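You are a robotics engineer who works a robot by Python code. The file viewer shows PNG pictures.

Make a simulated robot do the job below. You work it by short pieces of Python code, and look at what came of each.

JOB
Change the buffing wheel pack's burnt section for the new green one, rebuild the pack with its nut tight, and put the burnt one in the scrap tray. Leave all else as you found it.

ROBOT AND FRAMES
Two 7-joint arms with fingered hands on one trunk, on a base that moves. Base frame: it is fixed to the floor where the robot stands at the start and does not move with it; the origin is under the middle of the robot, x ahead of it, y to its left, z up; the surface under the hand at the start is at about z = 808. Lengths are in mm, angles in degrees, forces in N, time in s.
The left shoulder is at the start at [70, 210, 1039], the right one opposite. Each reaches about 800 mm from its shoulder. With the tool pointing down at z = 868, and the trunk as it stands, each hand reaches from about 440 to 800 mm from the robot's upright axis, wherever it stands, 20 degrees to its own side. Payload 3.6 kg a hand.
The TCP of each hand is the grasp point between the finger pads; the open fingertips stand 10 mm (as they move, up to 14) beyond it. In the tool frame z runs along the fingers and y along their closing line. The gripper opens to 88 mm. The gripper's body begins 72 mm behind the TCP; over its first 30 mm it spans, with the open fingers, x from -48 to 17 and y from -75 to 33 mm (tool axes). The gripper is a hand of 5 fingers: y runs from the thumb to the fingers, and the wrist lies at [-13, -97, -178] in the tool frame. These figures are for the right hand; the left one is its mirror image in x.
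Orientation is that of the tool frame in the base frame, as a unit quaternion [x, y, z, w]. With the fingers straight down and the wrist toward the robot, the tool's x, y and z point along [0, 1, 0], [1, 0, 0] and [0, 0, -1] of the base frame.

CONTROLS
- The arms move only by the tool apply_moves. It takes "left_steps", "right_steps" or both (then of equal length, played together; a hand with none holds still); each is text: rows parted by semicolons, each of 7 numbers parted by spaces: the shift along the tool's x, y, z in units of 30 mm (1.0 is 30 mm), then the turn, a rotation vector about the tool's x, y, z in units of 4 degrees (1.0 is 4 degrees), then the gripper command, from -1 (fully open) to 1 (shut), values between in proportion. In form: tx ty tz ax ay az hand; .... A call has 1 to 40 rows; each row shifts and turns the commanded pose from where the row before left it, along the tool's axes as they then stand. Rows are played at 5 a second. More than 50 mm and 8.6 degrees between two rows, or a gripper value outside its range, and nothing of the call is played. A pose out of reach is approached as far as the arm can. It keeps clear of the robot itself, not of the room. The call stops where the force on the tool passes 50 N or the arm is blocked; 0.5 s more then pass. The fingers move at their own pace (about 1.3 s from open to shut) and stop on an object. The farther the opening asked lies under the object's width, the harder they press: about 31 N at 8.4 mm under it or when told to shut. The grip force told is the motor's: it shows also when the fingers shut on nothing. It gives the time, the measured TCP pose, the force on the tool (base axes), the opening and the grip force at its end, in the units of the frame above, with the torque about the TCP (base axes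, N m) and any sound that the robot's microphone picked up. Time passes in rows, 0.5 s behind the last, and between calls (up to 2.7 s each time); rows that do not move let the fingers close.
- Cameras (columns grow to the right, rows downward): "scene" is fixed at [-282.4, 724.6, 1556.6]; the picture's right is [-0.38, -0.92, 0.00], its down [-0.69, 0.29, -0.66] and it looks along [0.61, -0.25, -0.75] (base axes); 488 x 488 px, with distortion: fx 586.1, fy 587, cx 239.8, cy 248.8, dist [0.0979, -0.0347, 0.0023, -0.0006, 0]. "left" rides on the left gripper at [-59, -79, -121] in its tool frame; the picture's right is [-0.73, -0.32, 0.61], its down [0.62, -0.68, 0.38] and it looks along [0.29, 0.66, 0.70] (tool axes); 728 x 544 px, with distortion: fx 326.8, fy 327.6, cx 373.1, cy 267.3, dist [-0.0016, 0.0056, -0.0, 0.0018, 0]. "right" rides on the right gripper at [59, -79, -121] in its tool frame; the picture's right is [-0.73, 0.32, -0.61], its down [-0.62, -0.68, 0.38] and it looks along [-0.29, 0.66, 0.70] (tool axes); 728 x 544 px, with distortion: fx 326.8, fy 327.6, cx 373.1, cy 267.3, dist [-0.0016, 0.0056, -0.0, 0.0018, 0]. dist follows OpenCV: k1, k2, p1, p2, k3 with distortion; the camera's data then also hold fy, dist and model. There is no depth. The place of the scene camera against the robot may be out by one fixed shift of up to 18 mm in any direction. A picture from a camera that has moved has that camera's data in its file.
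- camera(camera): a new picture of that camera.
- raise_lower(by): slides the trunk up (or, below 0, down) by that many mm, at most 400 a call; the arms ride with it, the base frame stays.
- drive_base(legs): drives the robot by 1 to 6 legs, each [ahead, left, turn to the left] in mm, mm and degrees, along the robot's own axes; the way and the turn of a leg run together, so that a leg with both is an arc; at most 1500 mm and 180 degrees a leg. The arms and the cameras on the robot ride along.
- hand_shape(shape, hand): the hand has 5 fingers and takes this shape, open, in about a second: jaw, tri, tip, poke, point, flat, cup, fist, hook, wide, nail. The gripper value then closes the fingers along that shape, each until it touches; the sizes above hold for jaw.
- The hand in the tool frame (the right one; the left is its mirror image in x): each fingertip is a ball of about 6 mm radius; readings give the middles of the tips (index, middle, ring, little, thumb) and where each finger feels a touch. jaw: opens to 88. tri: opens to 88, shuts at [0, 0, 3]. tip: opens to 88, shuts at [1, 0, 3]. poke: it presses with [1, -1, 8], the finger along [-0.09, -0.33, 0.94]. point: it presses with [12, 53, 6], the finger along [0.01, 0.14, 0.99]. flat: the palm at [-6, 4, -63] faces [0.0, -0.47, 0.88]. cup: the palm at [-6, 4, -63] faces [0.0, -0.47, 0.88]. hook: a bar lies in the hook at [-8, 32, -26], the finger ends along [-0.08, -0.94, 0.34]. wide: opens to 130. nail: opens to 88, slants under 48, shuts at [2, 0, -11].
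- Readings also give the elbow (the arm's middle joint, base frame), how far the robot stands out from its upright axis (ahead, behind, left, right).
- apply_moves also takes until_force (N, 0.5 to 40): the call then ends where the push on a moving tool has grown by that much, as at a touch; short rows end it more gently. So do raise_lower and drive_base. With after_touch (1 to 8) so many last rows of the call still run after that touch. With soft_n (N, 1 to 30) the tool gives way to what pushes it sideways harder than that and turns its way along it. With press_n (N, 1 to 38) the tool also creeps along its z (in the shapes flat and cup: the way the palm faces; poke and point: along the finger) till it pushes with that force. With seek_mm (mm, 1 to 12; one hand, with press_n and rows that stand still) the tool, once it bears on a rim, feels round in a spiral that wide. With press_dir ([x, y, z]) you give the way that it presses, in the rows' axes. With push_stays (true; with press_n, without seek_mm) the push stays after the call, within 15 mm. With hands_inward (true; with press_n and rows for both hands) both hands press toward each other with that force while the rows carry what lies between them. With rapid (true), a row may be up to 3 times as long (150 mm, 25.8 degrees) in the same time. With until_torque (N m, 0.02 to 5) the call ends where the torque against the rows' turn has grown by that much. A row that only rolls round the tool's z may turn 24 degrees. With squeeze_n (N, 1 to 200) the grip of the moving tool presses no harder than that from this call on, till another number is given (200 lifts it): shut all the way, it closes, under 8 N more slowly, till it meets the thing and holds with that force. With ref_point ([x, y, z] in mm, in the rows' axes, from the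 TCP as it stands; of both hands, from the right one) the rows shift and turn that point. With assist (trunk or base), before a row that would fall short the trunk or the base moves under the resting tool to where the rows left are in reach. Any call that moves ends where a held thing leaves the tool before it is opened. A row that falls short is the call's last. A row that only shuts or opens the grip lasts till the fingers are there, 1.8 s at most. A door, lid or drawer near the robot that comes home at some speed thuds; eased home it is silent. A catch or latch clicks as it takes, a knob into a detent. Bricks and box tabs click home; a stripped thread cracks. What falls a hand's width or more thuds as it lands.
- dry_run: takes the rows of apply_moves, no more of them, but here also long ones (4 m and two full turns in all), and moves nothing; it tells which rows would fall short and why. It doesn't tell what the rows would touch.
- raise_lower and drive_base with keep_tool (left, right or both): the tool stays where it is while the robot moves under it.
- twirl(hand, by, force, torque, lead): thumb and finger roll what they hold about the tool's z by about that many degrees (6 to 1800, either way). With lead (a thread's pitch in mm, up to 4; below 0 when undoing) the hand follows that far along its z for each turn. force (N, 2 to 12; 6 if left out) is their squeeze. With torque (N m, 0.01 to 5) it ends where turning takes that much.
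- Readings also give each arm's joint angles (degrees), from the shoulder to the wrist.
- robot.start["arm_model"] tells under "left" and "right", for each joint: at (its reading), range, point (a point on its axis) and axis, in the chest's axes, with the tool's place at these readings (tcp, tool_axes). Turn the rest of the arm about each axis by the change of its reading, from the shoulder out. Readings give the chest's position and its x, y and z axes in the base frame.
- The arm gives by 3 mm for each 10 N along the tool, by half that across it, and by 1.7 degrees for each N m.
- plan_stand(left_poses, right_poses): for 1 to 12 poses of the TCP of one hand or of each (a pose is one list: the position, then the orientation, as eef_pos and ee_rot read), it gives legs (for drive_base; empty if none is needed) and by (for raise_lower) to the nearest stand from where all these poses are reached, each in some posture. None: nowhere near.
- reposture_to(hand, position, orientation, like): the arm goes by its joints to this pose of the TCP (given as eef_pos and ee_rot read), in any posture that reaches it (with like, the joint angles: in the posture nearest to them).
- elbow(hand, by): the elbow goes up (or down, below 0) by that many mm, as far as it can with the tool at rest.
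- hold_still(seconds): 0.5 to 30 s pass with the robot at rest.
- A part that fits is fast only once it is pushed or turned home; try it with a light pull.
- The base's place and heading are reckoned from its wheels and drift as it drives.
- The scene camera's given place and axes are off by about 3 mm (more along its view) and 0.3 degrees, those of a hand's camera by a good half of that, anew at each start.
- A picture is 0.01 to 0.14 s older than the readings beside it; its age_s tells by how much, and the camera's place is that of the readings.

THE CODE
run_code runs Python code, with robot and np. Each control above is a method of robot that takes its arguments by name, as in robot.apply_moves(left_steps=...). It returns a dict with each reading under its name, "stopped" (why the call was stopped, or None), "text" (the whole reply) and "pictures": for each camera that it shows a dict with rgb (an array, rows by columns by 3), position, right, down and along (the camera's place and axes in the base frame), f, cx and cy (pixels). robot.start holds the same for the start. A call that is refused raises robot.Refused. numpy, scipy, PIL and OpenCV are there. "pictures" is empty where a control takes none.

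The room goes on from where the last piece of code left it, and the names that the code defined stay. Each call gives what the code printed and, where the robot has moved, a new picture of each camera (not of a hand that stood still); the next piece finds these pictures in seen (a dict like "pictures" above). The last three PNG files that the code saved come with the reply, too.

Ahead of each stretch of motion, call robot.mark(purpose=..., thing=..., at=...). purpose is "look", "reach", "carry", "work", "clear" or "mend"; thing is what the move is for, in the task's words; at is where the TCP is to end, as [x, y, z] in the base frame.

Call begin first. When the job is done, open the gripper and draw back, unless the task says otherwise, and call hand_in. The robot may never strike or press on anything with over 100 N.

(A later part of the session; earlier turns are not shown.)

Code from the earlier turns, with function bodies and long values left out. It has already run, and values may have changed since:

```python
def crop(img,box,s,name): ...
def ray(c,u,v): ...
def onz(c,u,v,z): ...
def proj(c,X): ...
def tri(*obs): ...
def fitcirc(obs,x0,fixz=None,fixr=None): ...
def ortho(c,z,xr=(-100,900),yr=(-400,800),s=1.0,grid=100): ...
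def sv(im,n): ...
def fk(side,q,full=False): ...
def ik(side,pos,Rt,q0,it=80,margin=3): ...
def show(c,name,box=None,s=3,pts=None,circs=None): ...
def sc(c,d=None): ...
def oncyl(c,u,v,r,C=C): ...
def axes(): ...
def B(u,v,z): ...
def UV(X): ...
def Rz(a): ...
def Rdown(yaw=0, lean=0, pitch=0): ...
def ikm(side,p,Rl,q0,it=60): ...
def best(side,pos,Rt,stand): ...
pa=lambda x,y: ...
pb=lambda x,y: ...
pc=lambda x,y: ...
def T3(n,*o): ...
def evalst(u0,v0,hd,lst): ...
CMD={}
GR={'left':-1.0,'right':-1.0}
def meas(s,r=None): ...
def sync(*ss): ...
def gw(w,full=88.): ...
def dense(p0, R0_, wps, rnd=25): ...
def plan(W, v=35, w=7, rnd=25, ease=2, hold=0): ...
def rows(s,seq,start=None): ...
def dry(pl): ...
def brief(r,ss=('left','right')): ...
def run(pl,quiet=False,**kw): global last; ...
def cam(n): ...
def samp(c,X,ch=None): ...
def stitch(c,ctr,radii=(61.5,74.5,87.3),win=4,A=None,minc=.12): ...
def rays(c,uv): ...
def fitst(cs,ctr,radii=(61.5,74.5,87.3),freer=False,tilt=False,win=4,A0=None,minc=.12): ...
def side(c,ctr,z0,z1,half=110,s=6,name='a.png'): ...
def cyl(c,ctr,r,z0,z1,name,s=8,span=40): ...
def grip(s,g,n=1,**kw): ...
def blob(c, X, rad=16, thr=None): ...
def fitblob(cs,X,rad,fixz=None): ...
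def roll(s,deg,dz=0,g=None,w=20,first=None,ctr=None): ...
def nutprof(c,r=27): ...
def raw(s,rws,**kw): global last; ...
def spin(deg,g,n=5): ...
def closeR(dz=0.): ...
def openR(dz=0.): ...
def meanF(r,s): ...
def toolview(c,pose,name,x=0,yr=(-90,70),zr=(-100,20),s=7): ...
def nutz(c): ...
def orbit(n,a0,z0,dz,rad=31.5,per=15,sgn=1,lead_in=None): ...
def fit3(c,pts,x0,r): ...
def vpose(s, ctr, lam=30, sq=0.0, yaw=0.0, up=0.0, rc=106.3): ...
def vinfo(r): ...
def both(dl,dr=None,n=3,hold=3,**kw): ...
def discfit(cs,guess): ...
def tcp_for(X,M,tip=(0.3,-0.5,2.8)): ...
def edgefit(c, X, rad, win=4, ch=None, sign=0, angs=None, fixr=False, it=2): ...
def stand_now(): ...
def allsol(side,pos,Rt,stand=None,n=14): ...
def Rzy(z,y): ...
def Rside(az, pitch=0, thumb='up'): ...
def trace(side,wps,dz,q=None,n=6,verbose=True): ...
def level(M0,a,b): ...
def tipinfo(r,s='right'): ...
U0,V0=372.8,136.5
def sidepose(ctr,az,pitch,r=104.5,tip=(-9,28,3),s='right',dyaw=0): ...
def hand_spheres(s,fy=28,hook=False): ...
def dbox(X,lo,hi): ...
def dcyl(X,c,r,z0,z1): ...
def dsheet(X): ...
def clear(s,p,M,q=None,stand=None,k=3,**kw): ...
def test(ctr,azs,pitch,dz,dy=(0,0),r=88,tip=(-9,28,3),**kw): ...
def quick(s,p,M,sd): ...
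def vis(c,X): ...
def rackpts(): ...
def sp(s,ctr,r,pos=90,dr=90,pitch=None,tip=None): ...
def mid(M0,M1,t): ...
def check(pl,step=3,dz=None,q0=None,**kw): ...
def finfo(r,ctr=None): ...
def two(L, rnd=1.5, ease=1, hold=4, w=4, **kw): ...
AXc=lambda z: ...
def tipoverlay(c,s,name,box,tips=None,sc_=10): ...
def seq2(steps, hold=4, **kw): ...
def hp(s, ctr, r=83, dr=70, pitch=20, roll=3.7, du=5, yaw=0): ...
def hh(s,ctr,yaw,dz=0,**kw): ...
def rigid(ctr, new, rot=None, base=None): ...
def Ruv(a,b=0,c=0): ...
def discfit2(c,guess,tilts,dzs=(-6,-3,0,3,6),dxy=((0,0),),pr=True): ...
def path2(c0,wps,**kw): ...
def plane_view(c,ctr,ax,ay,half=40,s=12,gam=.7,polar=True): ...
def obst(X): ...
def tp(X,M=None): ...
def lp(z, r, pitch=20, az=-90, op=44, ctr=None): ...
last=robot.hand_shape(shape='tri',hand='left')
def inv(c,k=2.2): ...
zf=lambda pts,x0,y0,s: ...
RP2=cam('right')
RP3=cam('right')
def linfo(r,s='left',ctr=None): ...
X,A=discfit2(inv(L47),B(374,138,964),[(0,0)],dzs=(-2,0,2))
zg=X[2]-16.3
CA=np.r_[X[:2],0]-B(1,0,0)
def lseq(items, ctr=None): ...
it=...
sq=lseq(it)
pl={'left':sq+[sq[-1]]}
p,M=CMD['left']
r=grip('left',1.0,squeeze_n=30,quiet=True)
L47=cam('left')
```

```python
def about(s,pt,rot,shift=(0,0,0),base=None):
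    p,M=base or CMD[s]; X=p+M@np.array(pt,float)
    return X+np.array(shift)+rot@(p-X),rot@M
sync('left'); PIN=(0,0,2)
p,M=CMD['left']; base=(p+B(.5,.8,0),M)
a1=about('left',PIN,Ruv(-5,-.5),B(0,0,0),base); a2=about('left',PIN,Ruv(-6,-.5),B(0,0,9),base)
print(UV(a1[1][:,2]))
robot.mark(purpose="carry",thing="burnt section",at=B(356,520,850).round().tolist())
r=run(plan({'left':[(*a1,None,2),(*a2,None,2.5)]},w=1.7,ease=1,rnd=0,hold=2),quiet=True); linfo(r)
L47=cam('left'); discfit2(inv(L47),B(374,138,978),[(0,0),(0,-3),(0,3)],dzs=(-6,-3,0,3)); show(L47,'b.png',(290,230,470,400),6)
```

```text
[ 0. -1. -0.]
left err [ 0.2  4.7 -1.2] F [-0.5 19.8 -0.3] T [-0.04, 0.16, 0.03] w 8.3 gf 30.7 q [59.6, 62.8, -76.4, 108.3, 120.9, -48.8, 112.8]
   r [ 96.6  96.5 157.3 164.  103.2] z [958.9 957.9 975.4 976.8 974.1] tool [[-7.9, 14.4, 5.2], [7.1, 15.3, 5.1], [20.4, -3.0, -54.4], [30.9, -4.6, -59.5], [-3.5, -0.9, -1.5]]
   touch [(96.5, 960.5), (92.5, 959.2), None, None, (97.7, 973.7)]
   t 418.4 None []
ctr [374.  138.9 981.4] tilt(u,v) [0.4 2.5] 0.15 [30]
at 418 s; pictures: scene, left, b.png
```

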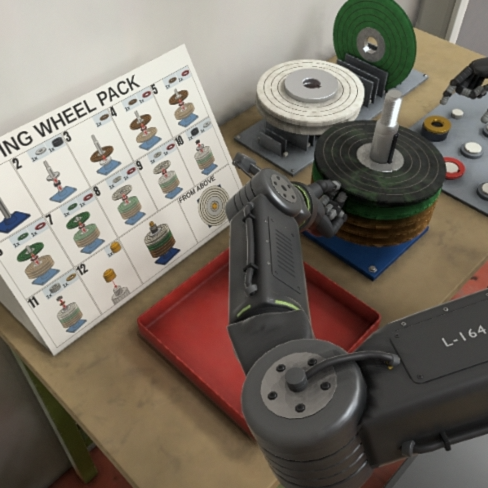

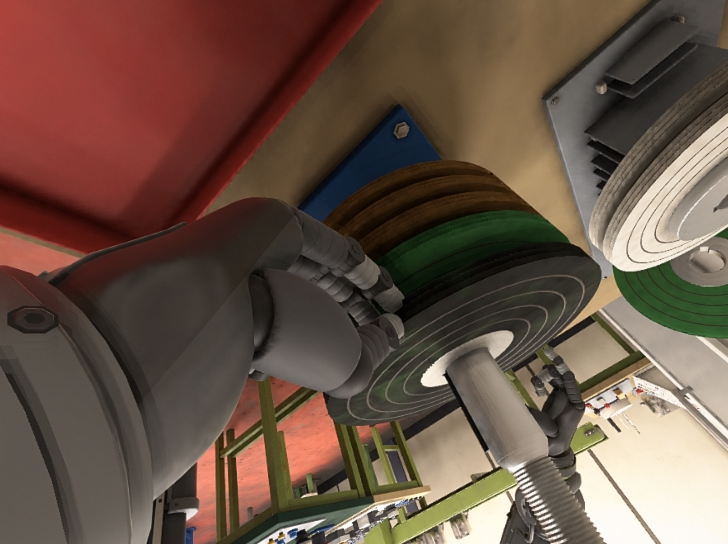

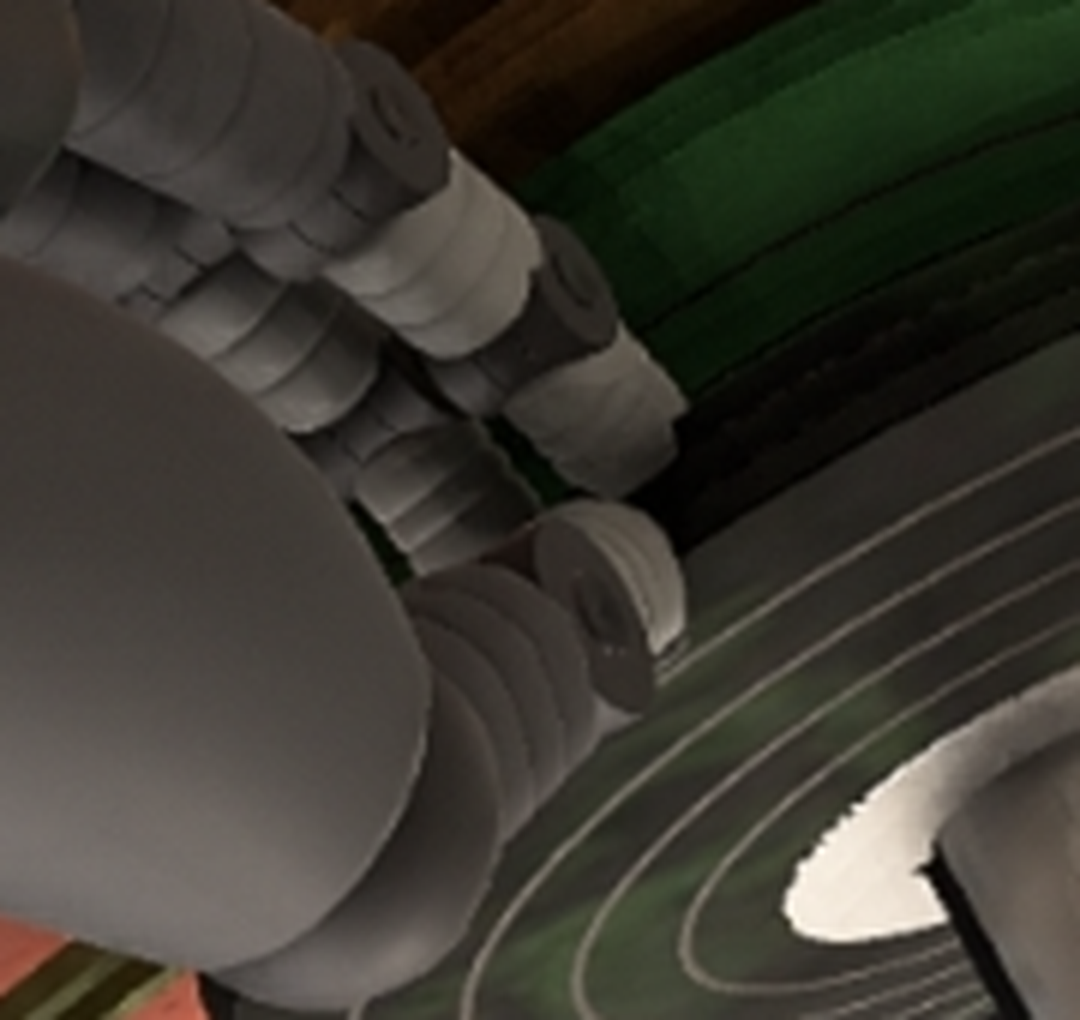

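```python
robot.mark(purpose="mend",thing="burnt section",at=lp(zg,106,op=34,ctr=CA)[0].round().tolist())
sq=lseq([(zg+10,98,2,18),(zg+7,99,7,24),(zg+4,101,12,29),(zg+1.5,104,17,34),(zg,108,20,34)])
r=run({'left':sq},quiet=True,squeeze_n=20)
last=robot.hand_shape(shape='tri',hand='right'); sync('right'); GR['right']=gw(34)
def rp(z,r,pitch=20,az=90,op=34,ctr=None):
    c=np.r_[(CA if ctr is None else ctr)[:2],z]
    return sidepose(c,az,pitch,r=r,s='right',tip=(0,op/2+6,3))
p,M=CMD['right']; pr,Mr=rp(zg,122)
robot.mark(purpose="reach",thing="burnt section",at=rp(zg,88)[0].round().tolist())
pl=plan({'right':[(B(372,-50,965),mid(M,Mr,.6)),(pr+B(0,-14,2),mid(M,Mr,.97)),(pr,Mr,None,12)]},v=35,w=7.5,rnd=15)
d=dry(pl); check(pl,fy=23)
if 'every row' in d['text']:
    r=run(pl,quiet=True); linfo(r,'right'); linfo(r,'left')
    L48,R48=cam('left'),cam('right')
    for c in (L48,R48): discfit2(inv(c),B(374,138,964),[(0,0)],dzs=(-2,0,2))
```

```text
{'right': 16} every row is in reach
right fingertips at the last pose, as now bent (base frame): [[347.0, 156.0, 925.0], [333.0, 153.0, 926.0], [331.0, 121.0, 994.0], [325.0, 113.0, 997.0], [327.0, 184.0, 1019.0]]
r [ 370 -102  935] (23, [58, 81, -80, 120, -105, 28, -112]) [('pegs', 'little', 93), ('bench', 'little', 108), ('pack', 'thumb', 128)]
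r [371 -75 951] (22, [76, 76, -94, 121, -101, 40, -89]) [('pack', 'thumb', 96), ('pegs', 'little', 103), ('bench', 'little', 118)]
r [372 -47 964] (24, [89, 70, -104, 118, -89, 47, -72]) [('pack', 'thumb', 68), ('pegs', 'little', 115), ('bench', 'little', 130)]
r [372  -9 971] (27, [94, 62, -109, 115, -77, 49, -56]) [('pack', 'thumb', 37), ('spindle', 'thumb', 112), ('pegs', 'mid', 126)]
r [373  18 972] (30, [93, 58, -108, 113, -71, 50, -46]) [('pack', 'thumb', 23), ('spindle', 'thumb', 86), ('stack', 'mid', 130)]
r [373  21 971] (31, [93, 57, -108, 113, -71, 49, -46]) [('pack', 'thumb', 22), ('spindle', 'thumb', 82), ('stack', 'mid', 130)]
right err [-1.3  1.3  1.3] F [ 0.   0.5 -0.1] T [0.01, -0.01, -0.02] w 34.1 gf 0.0 q [69.0, 58.7, -78.0, 113.8, -81.5, 62.3, -41.3]
   r [119.8 120.4 157.7 163.3 105.1] z [950.5 950.1 993.2 995.4 993.3] tool [[6.8, 22.3, 2.8], [-6.7, 22.8, 2.5], [-21.2, -5.6, -46.1], [-29.8, -6.2, -50.8], [0.1, -22.9, 1.9]]
   t 424.6 None []
left err [ 2.  -5.2  1.4] F [-0.   0.8 -0.2] T [-0.0, 0.02, 0.03] w 36.1 gf 0.1 q [73.6, 59.6, -84.0, 112.7, 102.3, -59.3, 135.7]
   r [103.6 103.6 142.  148.   89.2] z [950.  948.6 992.9 996.4 995. ] tool [[-8.0, 22.7, 3.0], [7.5, 24.2, 3.2], [20.6, -5.8, -46.4], [29.8, -7.6, -51.8], [0.2, -24.4, 1.8]]
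   touch [(100.7, 952.9), None, None, None, None]
   t 424.6 None []
ctr [374.2 138.9 965.4] tilt(u,v) [-0.2 -1.2] 0.09 [216]
ctr [373.  136.5 963. ] tilt(u,v) [-0.2 -1.2] 0.07 [207]
at 425 s; pictures: scene, right, left
```

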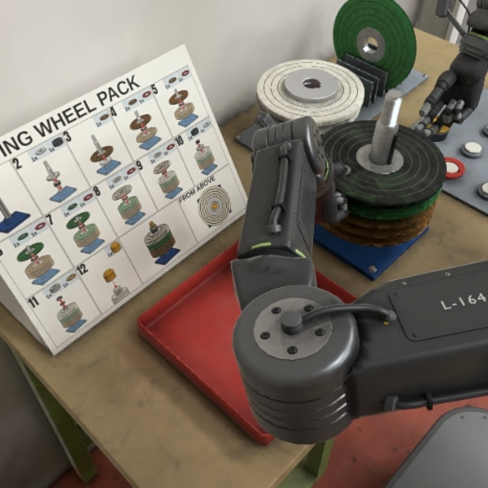

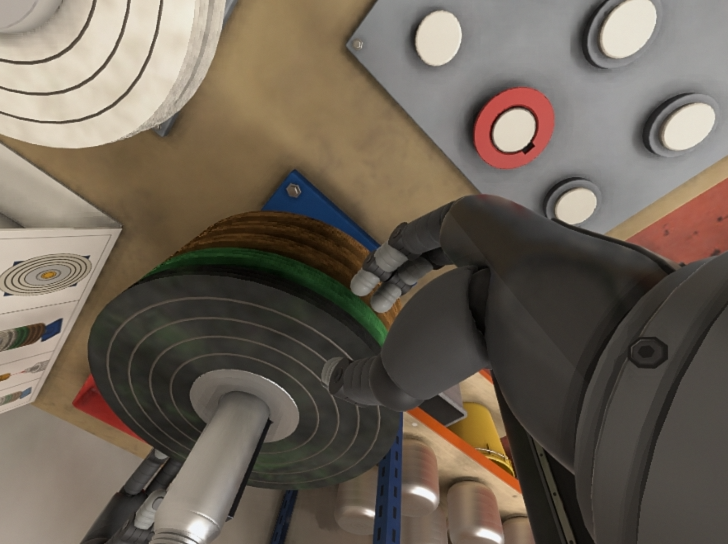

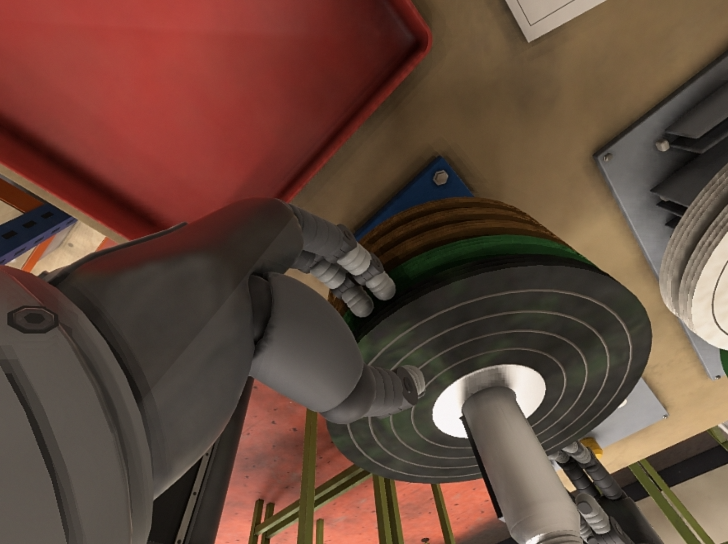

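```python
sync(); GR['left']=gw(34)
robot.mark(purpose="reach",thing="burnt section",at=rp(zg,88)[0].round().tolist())
r=seq2([((-1,.5,-.8),(1.3,13,-3.5),3),((0,0,0),(0,5,0),2),((0,-5,.3),(0,5,.5),3)],hold=2); linfo(r,'left'); linfo(r,'right')
L48,R48=cam('left'),cam('right')
for c in (L48,R48): discfit2(inv(c),B(374,138,966),[(0,0)],dzs=(-2,0,2))
```

```text
left err [-1.6 -0.8  0.5] F [-0.7  3.1  1.5] T [0.09, 0.05, -0.03] w 33.1 gf 0.1 q [73.7, 59.4, -84.0, 113.0, 102.0, -59.4, 136.2]
   r [ 97.   98.5 137.  143.2  83.7] z [949.1 950.5 993.2 996.7 995. ] tool [[-8.2, 23.2, 4.5], [7.4, 22.4, 2.7], [20.6, -5.8, -46.4], [29.8, -7.6, -51.8], [0.2, -24.4, 1.8]]
   touch [None, (98.6, 945.8), None, None, None]
   t 427.2 None []
right err [ 1.9 -6.8  0.3] F [  0.2 -15.1   2.1] T [-0.4, -0.02, 0.0] w 35.0 gf 0.1 q [69.5, 55.4, -78.6, 113.4, -84.2, 62.6, -37.5]
   r [104.7 104.3 140.9 146.5  88.6] z [946.6 947.5 991.2 993.3 990.4] tool [[8.8, 23.7, 2.9], [-6.7, 22.8, 2.5], [-21.2, -5.6, -46.1], [-29.8, -6.2, -50.8], [0.1, -22.9, 1.9]]
   touch [(98.8, 942.5), (99.2, 946.8), None, None, None]
   t 427.2 None []
ctr [374.2 137.7 966.8] tilt(u,v) [ 1.2 -2.6] 0.08 [215]
ctr [374.2 137.2 964.4] tilt(u,v) [ 1.1 -2.7] 0.07 [205]
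at 427 s; pictures: scene, right, left
```

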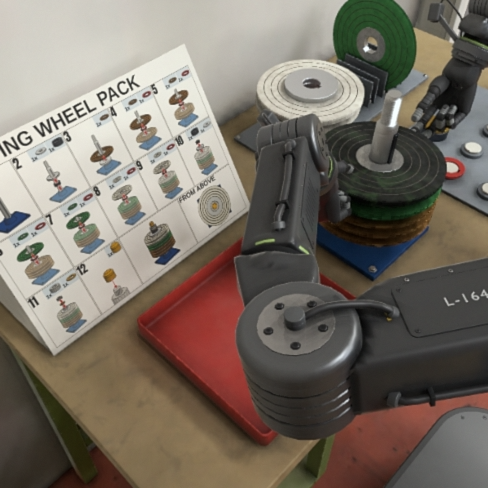

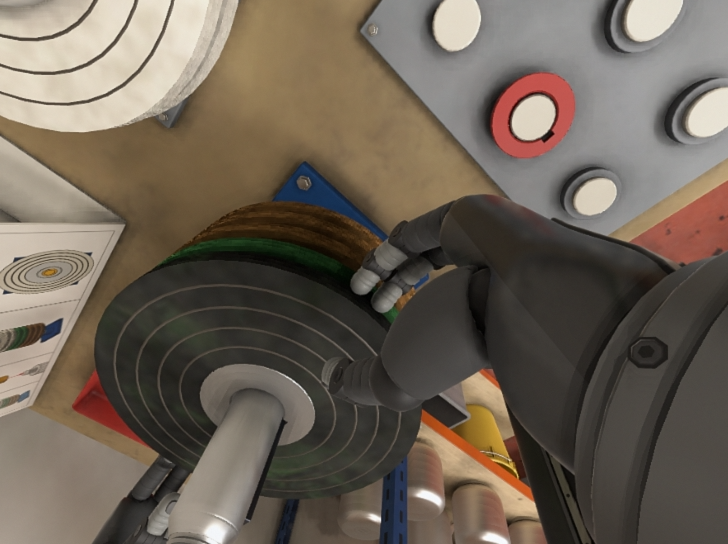

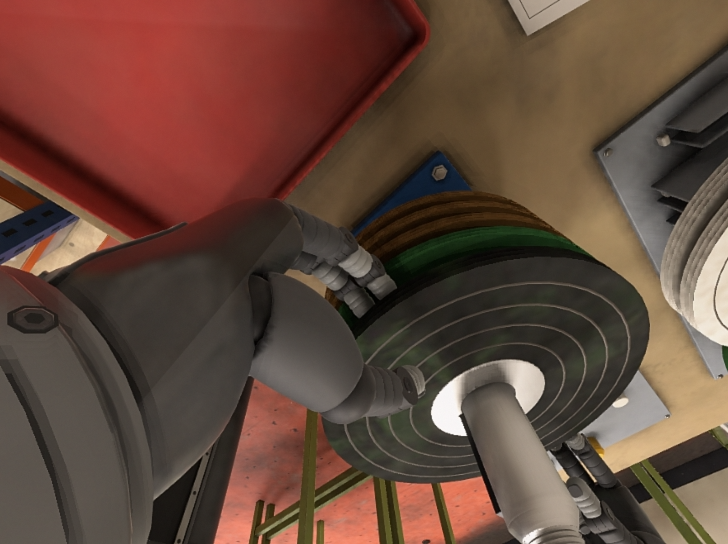

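```python
r=seq2([((0,0,1.5),(-1,-2.5,4),2),((0,-4,2.5),(0,.5,8),3),((0,-5,12),(0,.5,12),4)],hold=2); linfo(r,'left'); linfo(r,'right')
L48,R48=cam('left'),cam('right')
for c in (L48,R48): discfit2(inv(c),B(374,138,982),[(0,0)],dzs=(-6,-3,0,3))
```

```text
left err [-1.9 -1.6  0. ] F [ 0.7  1.  -1.8] T [-0.04, -0.03, 0.02] w 34.8 gf 0.1 q [75.2, 58.3, -83.2, 114.3, 101.8, -60.3, 139.4]
   r [ 88.4  88.4 127.6 133.8  74.1] z [ 965.2  965.2 1008.6 1012.  1010.5] tool [[-6.8, 23.0, 3.1], [7.1, 23.0, 3.3], [20.6, -5.8, -46.4], [29.8, -7.6, -51.8], [0.2, -24.4, 1.8]]
   touch [(88.6, 969.1), (89.2, 969.3), None, None, None]
   t 430.0 None []
right err [ 1.9 -6.4  0.2] F [-0.1 -9.6 -2.9] T [-0.21, 0.01, 0.11] w 34.7 gf 0.0 q [71.5, 56.1, -76.9, 114.7, -82.0, 64.8, -36.6]
   r [104.3 104.8 142.3 148.   89.8] z [ 971.5  970.2 1014.8 1016.9 1014.4] tool [[6.6, 22.3, 3.5], [-8.5, 23.6, 3.5], [-21.2, -5.6, -46.1], [-29.8, -6.2, -50.8], [0.1, -22.9, 1.9]]
   touch [(99.6, 968.4), (99.4, 969.8), None, None, None]
   t 430.0 None []
ctr [373.7 139.  983.9] tilt(u,v) [-0.8  0. ] 0.08 [213]
ctr [374.  137.8 981. ] tilt(u,v) [-0.8  0. ] 0.05 [204]
at 430 s; pictures: scene, right, left
```

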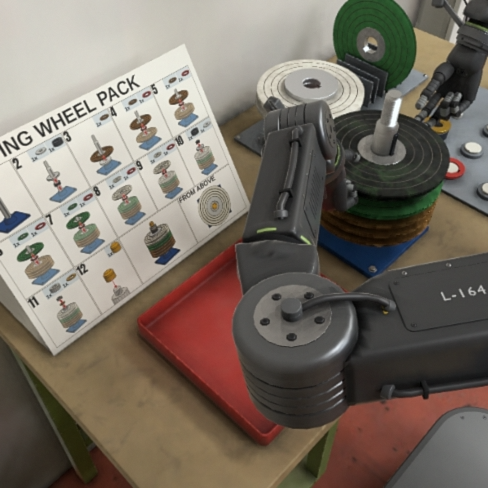

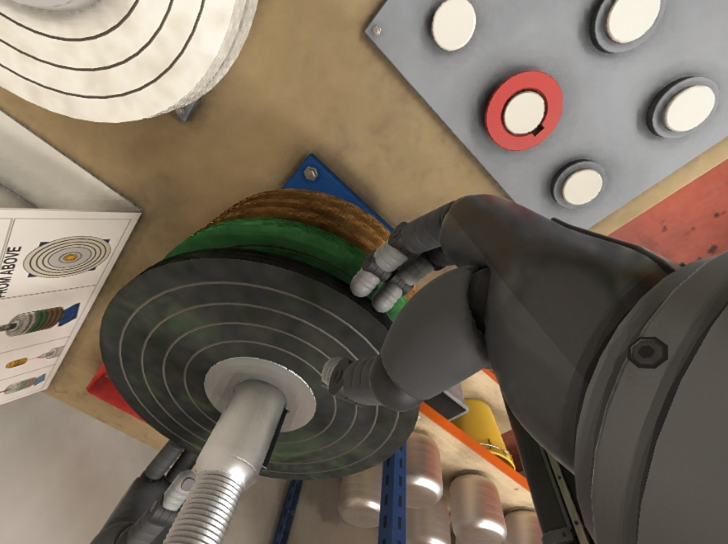

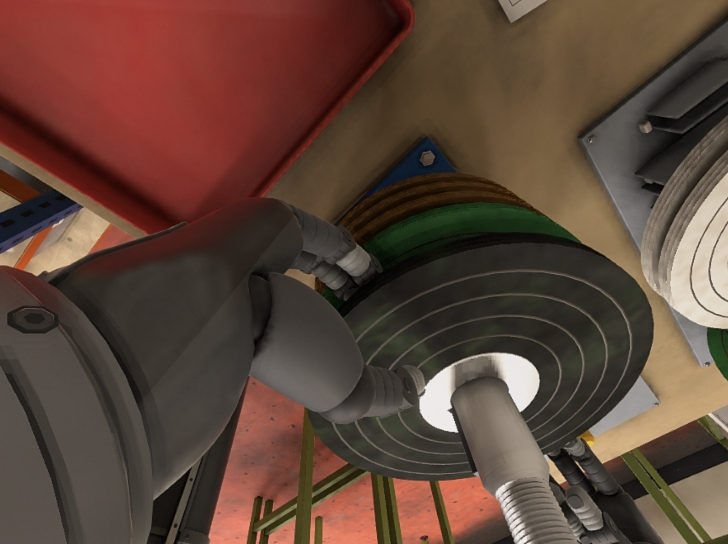

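```python
robot.mark(purpose="carry",thing="burnt section",at=B(356,520,850).round().tolist())
p,M=CMD['right']; z0=965.2-0.0
CB=CA+B(1.9,1.6,0)
it=[(z0+4,87,17,34),(z0+8,85,13,33),(z0+12,83,9,31),(z0+15,81,5,28),(z0+16,79,1,25),(z0+16,77.5,-3,22),(z0+16,76.5,-6,19),(z0+16,76,-8,16),(z0+16,76,-8,14)]
sq=lseq(it,CB)
rs=[(p+B(0,-.3*min(i,4),z-z0),M,GR['right']) for i,(z,_,_,_) in enumerate(it)]
r=run({'left':sq+[sq[-1]],'right':rs+[rs[-1]]},quiet=True); linfo(r,'left'); linfo(r,'right')
r=grip('left',gw(2),squeeze_n=20,quiet=True); linfo(r,'left')
L48,R48=cam('left'),cam('right')
for c in (L48,R48): discfit2(inv(c),B(374,138,999),[(0,0)],dzs=(-6,-3,0,3))
show(L48,'b.png',(290,230,470,400),6)
```

```text
left err [-3.2 -1.3 -2. ] F [1.5 3.5 0.1] T [0.01, 0.01, -0.02] w 15.9 gf 9.8 q [57.1, 61.7, -73.4, 108.1, 127.8, -47.5, 108.6]
   r [ 77.7  78.3 138.1 144.7  82.5] z [ 977.5  978.4  989.7  989.5 1000. ] tool [[-6.9, 14.7, 2.7], [7.1, 13.8, 2.5], [21.1, -5.0, -54.0], [29.6, -5.4, -59.1], [-1.1, -8.3, 0.7]]
   touch [(78.2, 981.8), (78.1, 981.8), None, None, (83.2, 995.4)]
   t 432.6 None []
right err [ 3.  -4.3  0.7] F [  0.  -10.2  -0.3] T [-0.18, 0.0, 0.09] w 34.5 gf 0.1 q [73.0, 56.3, -75.7, 115.1, -80.5, 66.5, -35.8]
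   r [104.4 102.8 141.3 146.9  89. ] z [ 987.3  989.1 1031.2 1033.3 1030.9] tool [[7.7, 23.2, 3.0], [-8.2, 21.0, 3.6], [-21.2, -5.6, -46.1], [-29.8, -6.2, -50.8], [0.1, -22.9, 1.9]]
   touch [None, (99.4, 988.4), None, None, None]
   t 432.6 None []
left err [-3.1 -1.3 -1.8] F [0.7 3.1 0.4] T [0.06, 0.01, 0.01] w 15.3 gf 20.4 q [57.1, 61.7, -73.4, 108.1, 127.8, -47.5, 108.6]
   r [ 78.4  79.3 138.3 144.7  82.4] z [ 979.5  979.1  988.9  989.7 1000.2] tool [[-7.0, 12.8, 2.2], [8.3, 13.1, 1.7], [20.6, -4.0, -54.5], [29.6, -5.4, -59.1], [-1.1, -8.3, 0.7]]
   touch [(78.1, 982.2), (78.3, 982.6), None, None, (82.3, 996.5)]
   t 433.2 None []
ctr [372.7 140.6 998.9] tilt(u,v) [0.9 1.4] 0.13 [205]
ctr [374.1 139.4 998.1] tilt(u,v) [0.7 1.5] 0.07 [202]
at 433 s; pictures: scene, right, left, b.png
```

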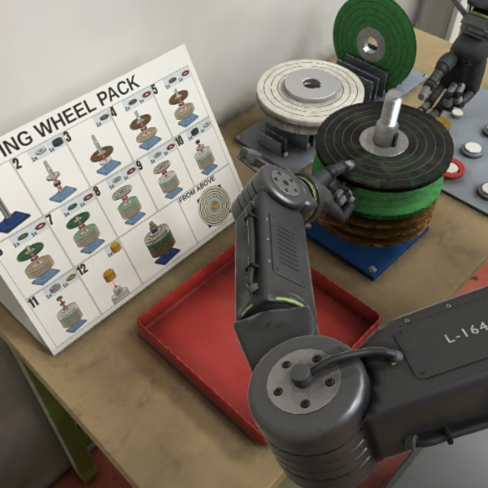

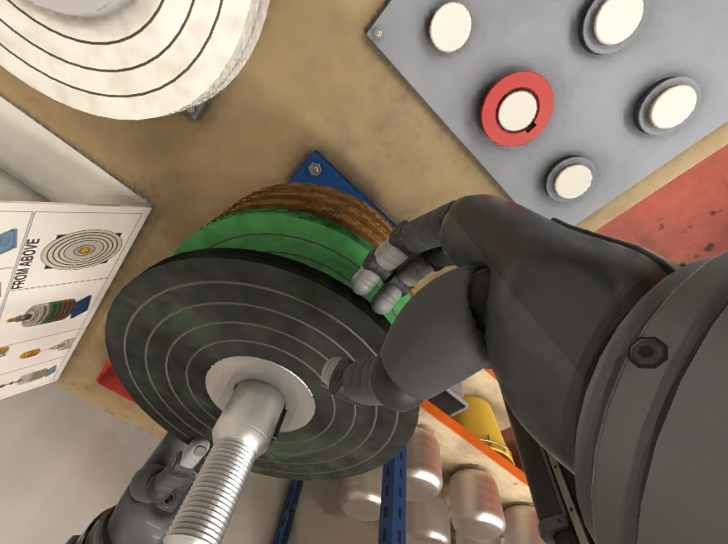

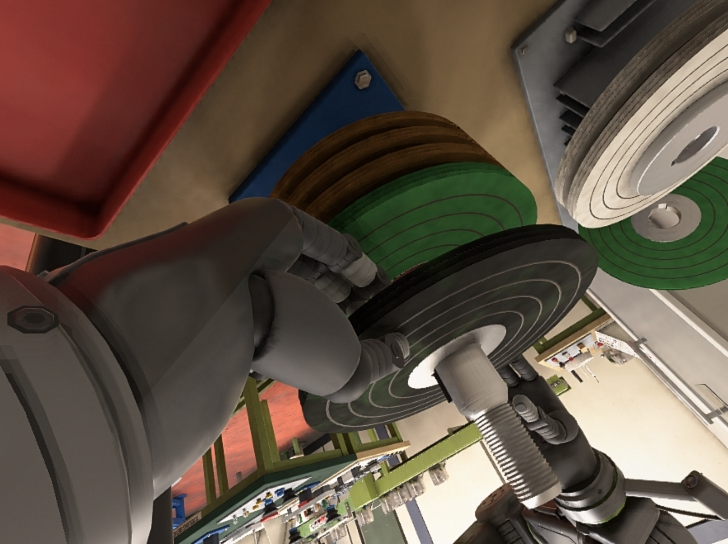

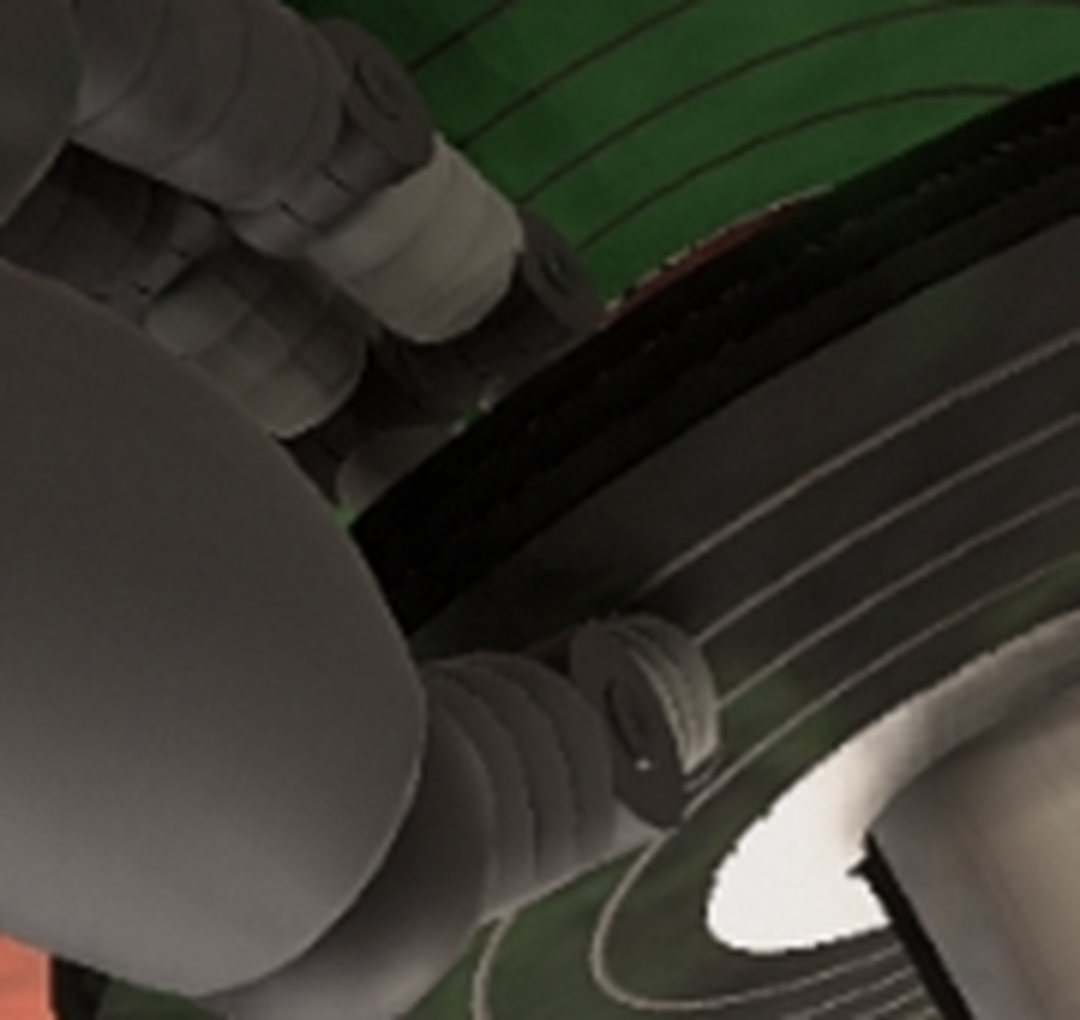

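```python
sync('left'); q,N=CMD['left']; p,M=CMD['right']
pl={'left':[(q+B(0,.3*min(i,3),[.7,1.4,2,4,7,10,13,15,15,15][i]),N,GR['left']) for i in range(10)],'right':[(p+B(0,-[3,7,12,17,20,20,20,20,20,20][i],0),M,GR['right']) for i in range(10)]}
r=run(pl,quiet=True); linfo(r,'left')
L48,R48=cam('left'),cam('right')
for c in (L48,R48): discfit2(inv(c),B(374,138,1010),[(0,0),(0,-3)],dzs=(-6,-3,0,3))
```

```text
left err [ 1.2 -0.6 -3.3] F [ -0.4  -4.4 -12.1] T [0.2, -0.04, -0.03] w 14.4 gf 19.9 q [59.7, 62.4, -74.5, 109.1, 128.2, -47.9, 110.2]
   r [ 77.7  77.6 139.1 144.8  82.4] z [ 988.8  987.5  999.7 1001.9 1009.9] tool [[-6.7, 15.3, 3.1], [6.4, 16.6, 3.1], [21.2, -2.8, -55.1], [29.6, -5.4, -59.1], [-1.3, -6.3, 0.8]]
   touch [(77.8, 991.4), (75.8, 991.0), None, None, (83.0, 1005.8)]
   t 435.9 None []
ctr [ 375.2  136.4 1012.3] tilt(u,v) [ 0.2 -2.8] 0.07 [13]
ctr [374.9 137.8 999.8] tilt(u,v) [ 1.4 -4.5] 0.05 [217]
at 436 s; pictures: scene, right, left
```

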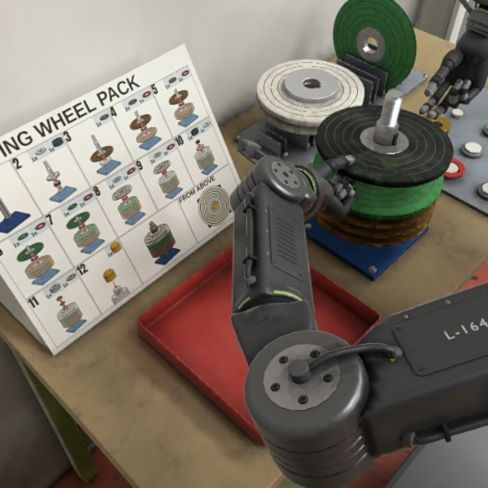

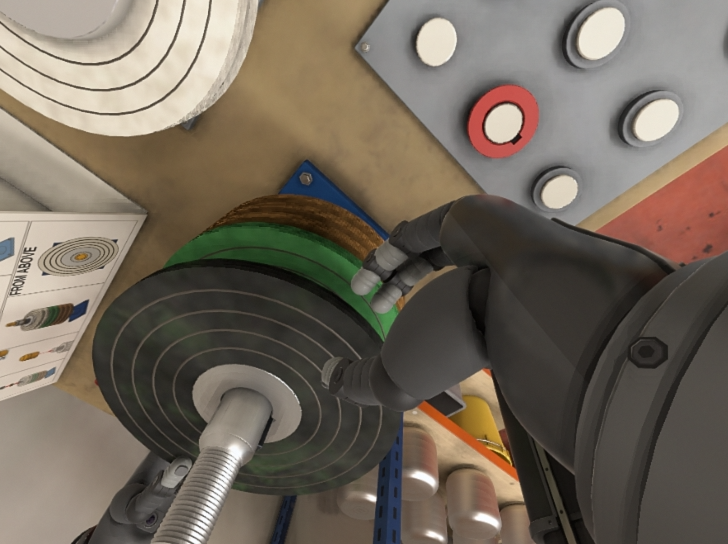

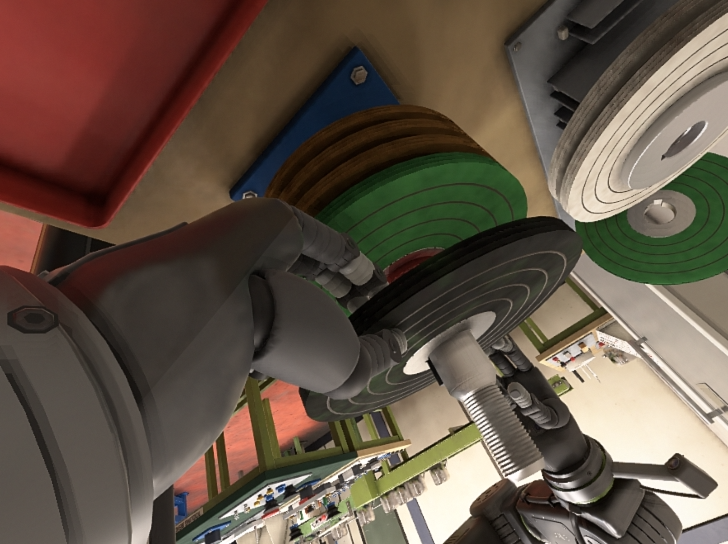

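```python
sync('right'); q,N=CMD['left']; p,M=CMD['right']
X=p+M@np.array([0,22.6,3]); print(UV(X))
q1=q+B(-.5,-1,-6.5)
W={'left':[(q1,N,None,2.5),(q1,N),(q1,N),(q1+[0,0,48],N,None,6)],
   'right':[(p+B(-1,2,970-X[2]),M,None,7),(p+B(-1.5,V0+1-86-UV(X)[1],970-X[2]),M,None,9),(p+B(-1.5,V0+1-86-UV(X)[1],987.5-X[2]),M,None,4),(p+B(-1.5,V0+1-86-UV(X)[1],987.5+48-X[2]),M,None,6)]}
r=run(plan(W,rnd=2,ease=1,hold=2),quiet=True); linfo(r,'left'); linfo(r,'right')
L48,R48=cam('left'),cam('right')
for c in (L48,R48): discfit2(inv(c),B(374,138,1052),[(0,0),(0,-3)],dzs=(-6,-3,0,3))
```

```text
[372.5  19.8 987.5]
left err [1.4 1.5 3. ] F [-0.1 -0.1 -1.3] T [0.04, -0.04, -0.01] w 13.9 gf 20.0 q [63.3, 63.8, -72.0, 111.8, 128.8, -49.9, 115.5]
   r [ 79.   79.  140.  145.8  83.1] z [1037.6 1037.9 1046.8 1048.8 1058.8] tool [[-7.9, 14.3, 2.9], [7.4, 14.0, 2.9], [21.2, -2.8, -55.1], [29.6, -5.4, -59.1], [-1.6, -7.3, 1.3]]
   touch [(78.9, 1041.4), (79.4, 1040.5), None, None, (83.4, 1055.5)]
   t 441.2 None []
right err [ 0.9 -0.8  2. ] F [ 0.1  0.1 -0.7] T [0.04, 0.0, -0.01] w 34.3 gf 0.1 q [77.8, 54.3, -73.2, 116.1, -77.2, 70.3, -31.1]
   r [ 86.1  85.8 125.4 131.3  72.4] z [1037.1 1036.2 1080.7 1082.8 1080.7] tool [[8.3, 22.7, 4.2], [-8.0, 23.3, 4.8], [-21.2, -5.6, -46.1], [-29.8, -6.2, -50.8], [0.1, -22.9, 1.9]]
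   touch [(87.3, 1042.5), None, None, None, None]
   t 441.2 None []
ctr [ 374.6  139.  1055.7] tilt(u,v) [0.7 0.8] 0.1 [203]
ctr [ 373.5  137.9 1053.4] tilt(u,v) [0.7 0.8] 0.04 [222]
at 441 s; pictures: scene, right, left
```

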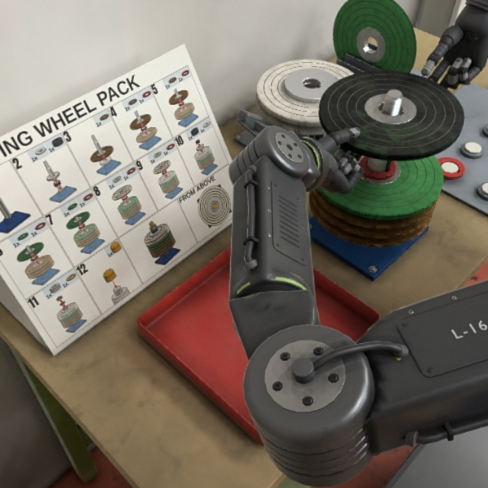

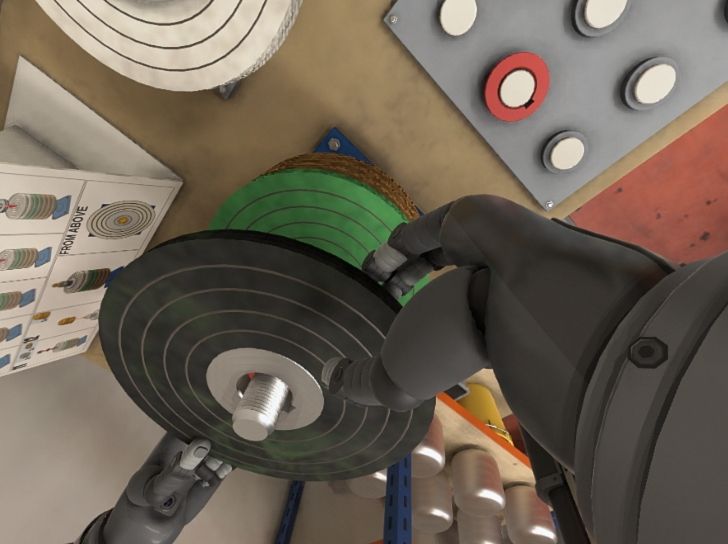

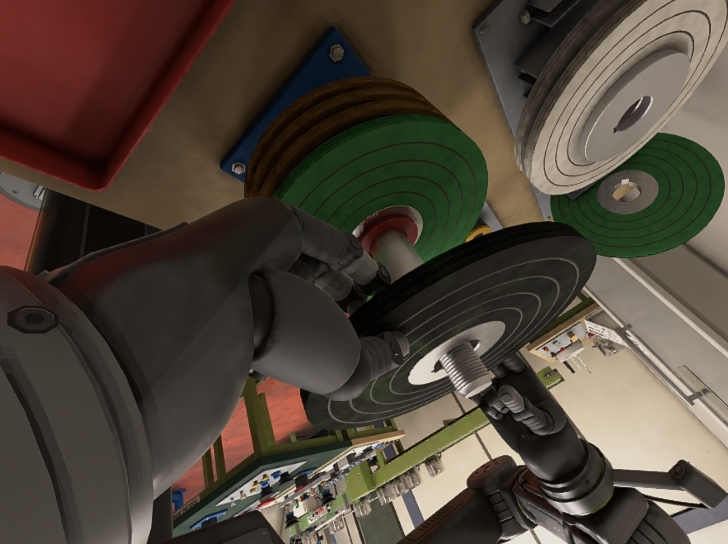

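```python
PIN=(0,2,2); p,M=CMD['right']
a1=about('left',PIN,Ruv(-7),B(0,0,8))
GR['left']=1.0
W={'left':[(*a1,None,4),(*a1,)],'right':[(p+B(0,0,6),M,None,4),(p+B(0,0,-22),M,None,6)]}
r=run(plan(W,rnd=0,w=2.5,ease=1,hold=3),quiet=True,squeeze_n=30); linfo(r,'left'); linfo(r,'right')
L48,R48=cam('left'),cam('right')
for c in (R48,): discfit2(inv(c),B(374,138,1058),[(0,0),(0,-4),(0,-8),(0,4)],dzs=(-9,-6,-3,0,3,6))
show(L48,'b.png',(290,230,470,400),6)
```

```text
left err [2.2 1.7 1. ] F [ 0.3  0.3 -3.6] T [0.46, -0.01, 0.07] w 10.3 gf 30.0 q [58.8, 63.8, -68.9, 110.4, 135.9, -48.8, 108.4]
   r [ 78.7  77.  139.5 145.4  84.6] z [1046.6 1043.3 1046.5 1048.1 1065.3] tool [[-7.7, 11.5, 2.8], [3.2, 15.0, 3.3], [21.2, -2.8, -55.1], [29.6, -5.4, -59.1], [2.6, -8.2, 1.2]]
   touch [(79.1, 1049.0), (74.5, 1045.7), None, None, (84.9, 1062.0)]
   t 443.9 None []
right err [ 1.1 -1.5  0.6] F [-0.1 -0.6  1.7] T [0.03, 0.02, 0.03] w 33.2 gf 0.0 q [75.0, 54.5, -74.3, 116.0, -79.6, 68.0, -32.4]
   r [ 87.6  86.5 126.1 132.   71.5] z [1013.9 1012.8 1057.2 1059.3 1057.5] tool [[7.5, 22.8, 3.3], [-8.0, 23.3, 4.8], [-21.2, -5.6, -46.1], [-29.8, -6.2, -50.8], [-1.4, -23.7, 3.4]]
   touch [None, None, None, None, (71.1, 1052.1)]
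   t 443.9 None []
no fit
at 444 s; pictures: scene, right, left, b.png
```

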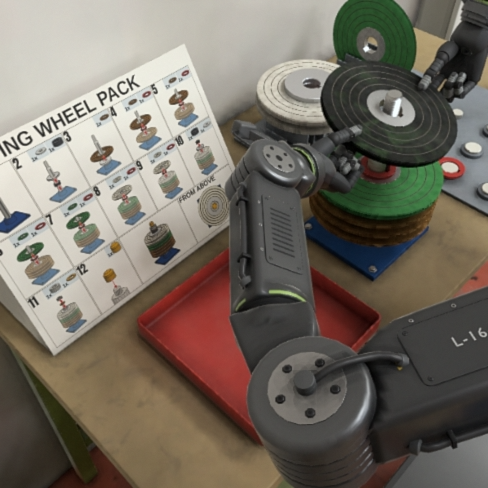

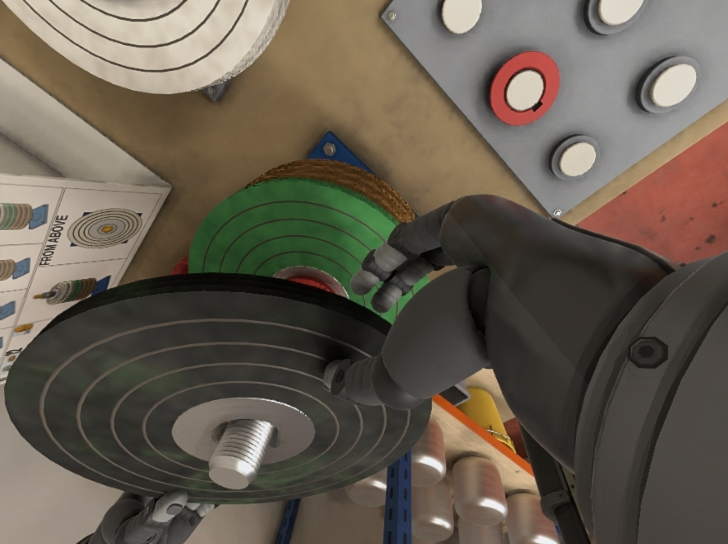

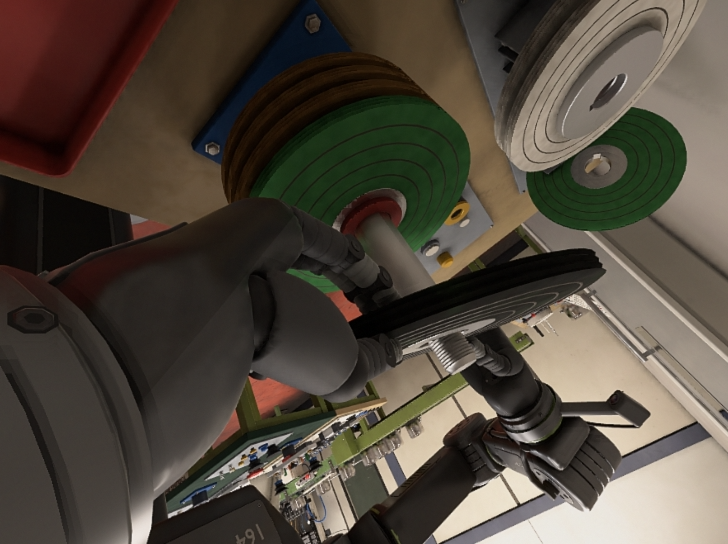

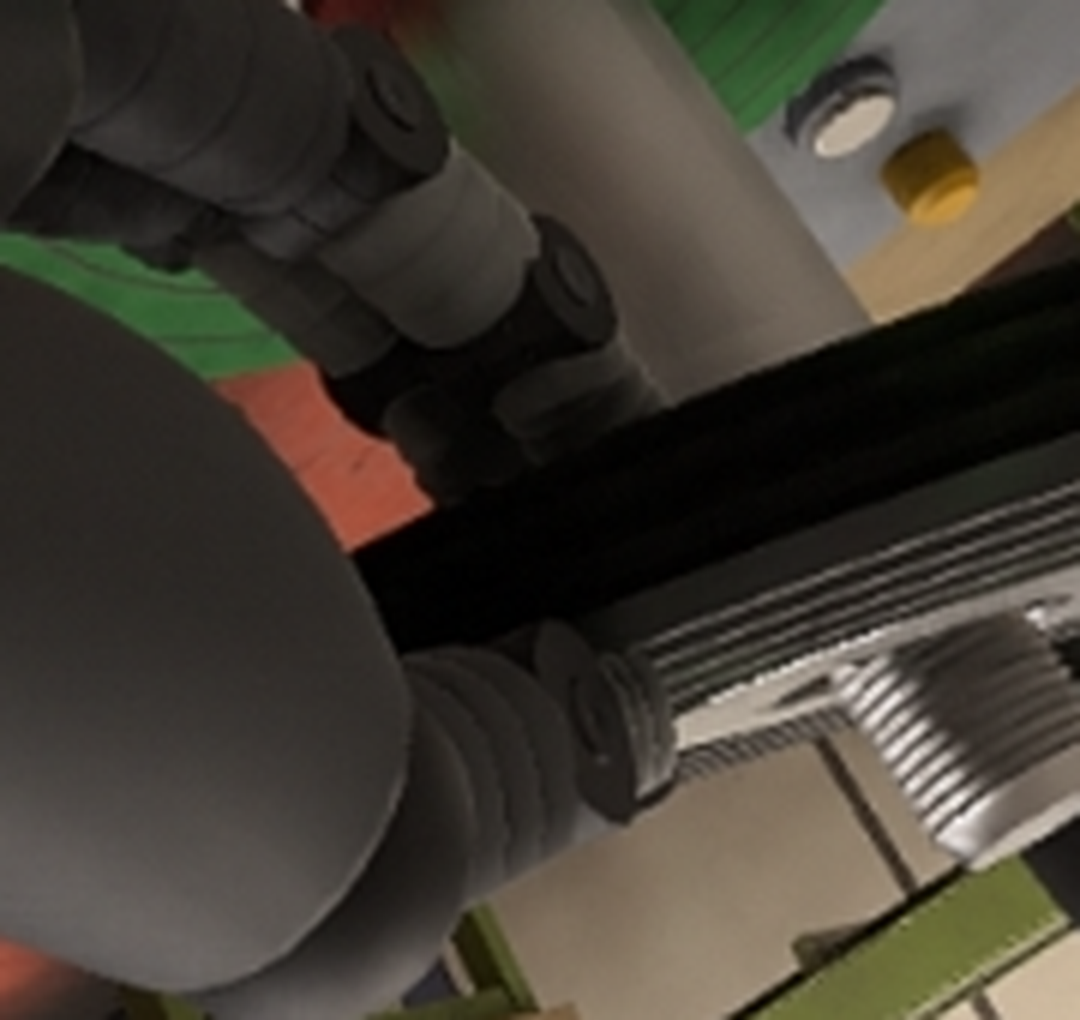

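```python
discfit2(inv(R48),B(372,138,1055),[(-15,-3),(-20,-3),(-25,-3),(-20,0)],dzs=(-3,0,3),dxy=((0,0),(-3,0)))
S48=cam('scene'); show(S48,'c.png',(280,40,488,220),5)
```

```text
ctr [ 373.8  140.  1056.4] tilt(u,v) [-13.4  -3.2] 0.08 [218]
at 444 s; pictures: c.png
```

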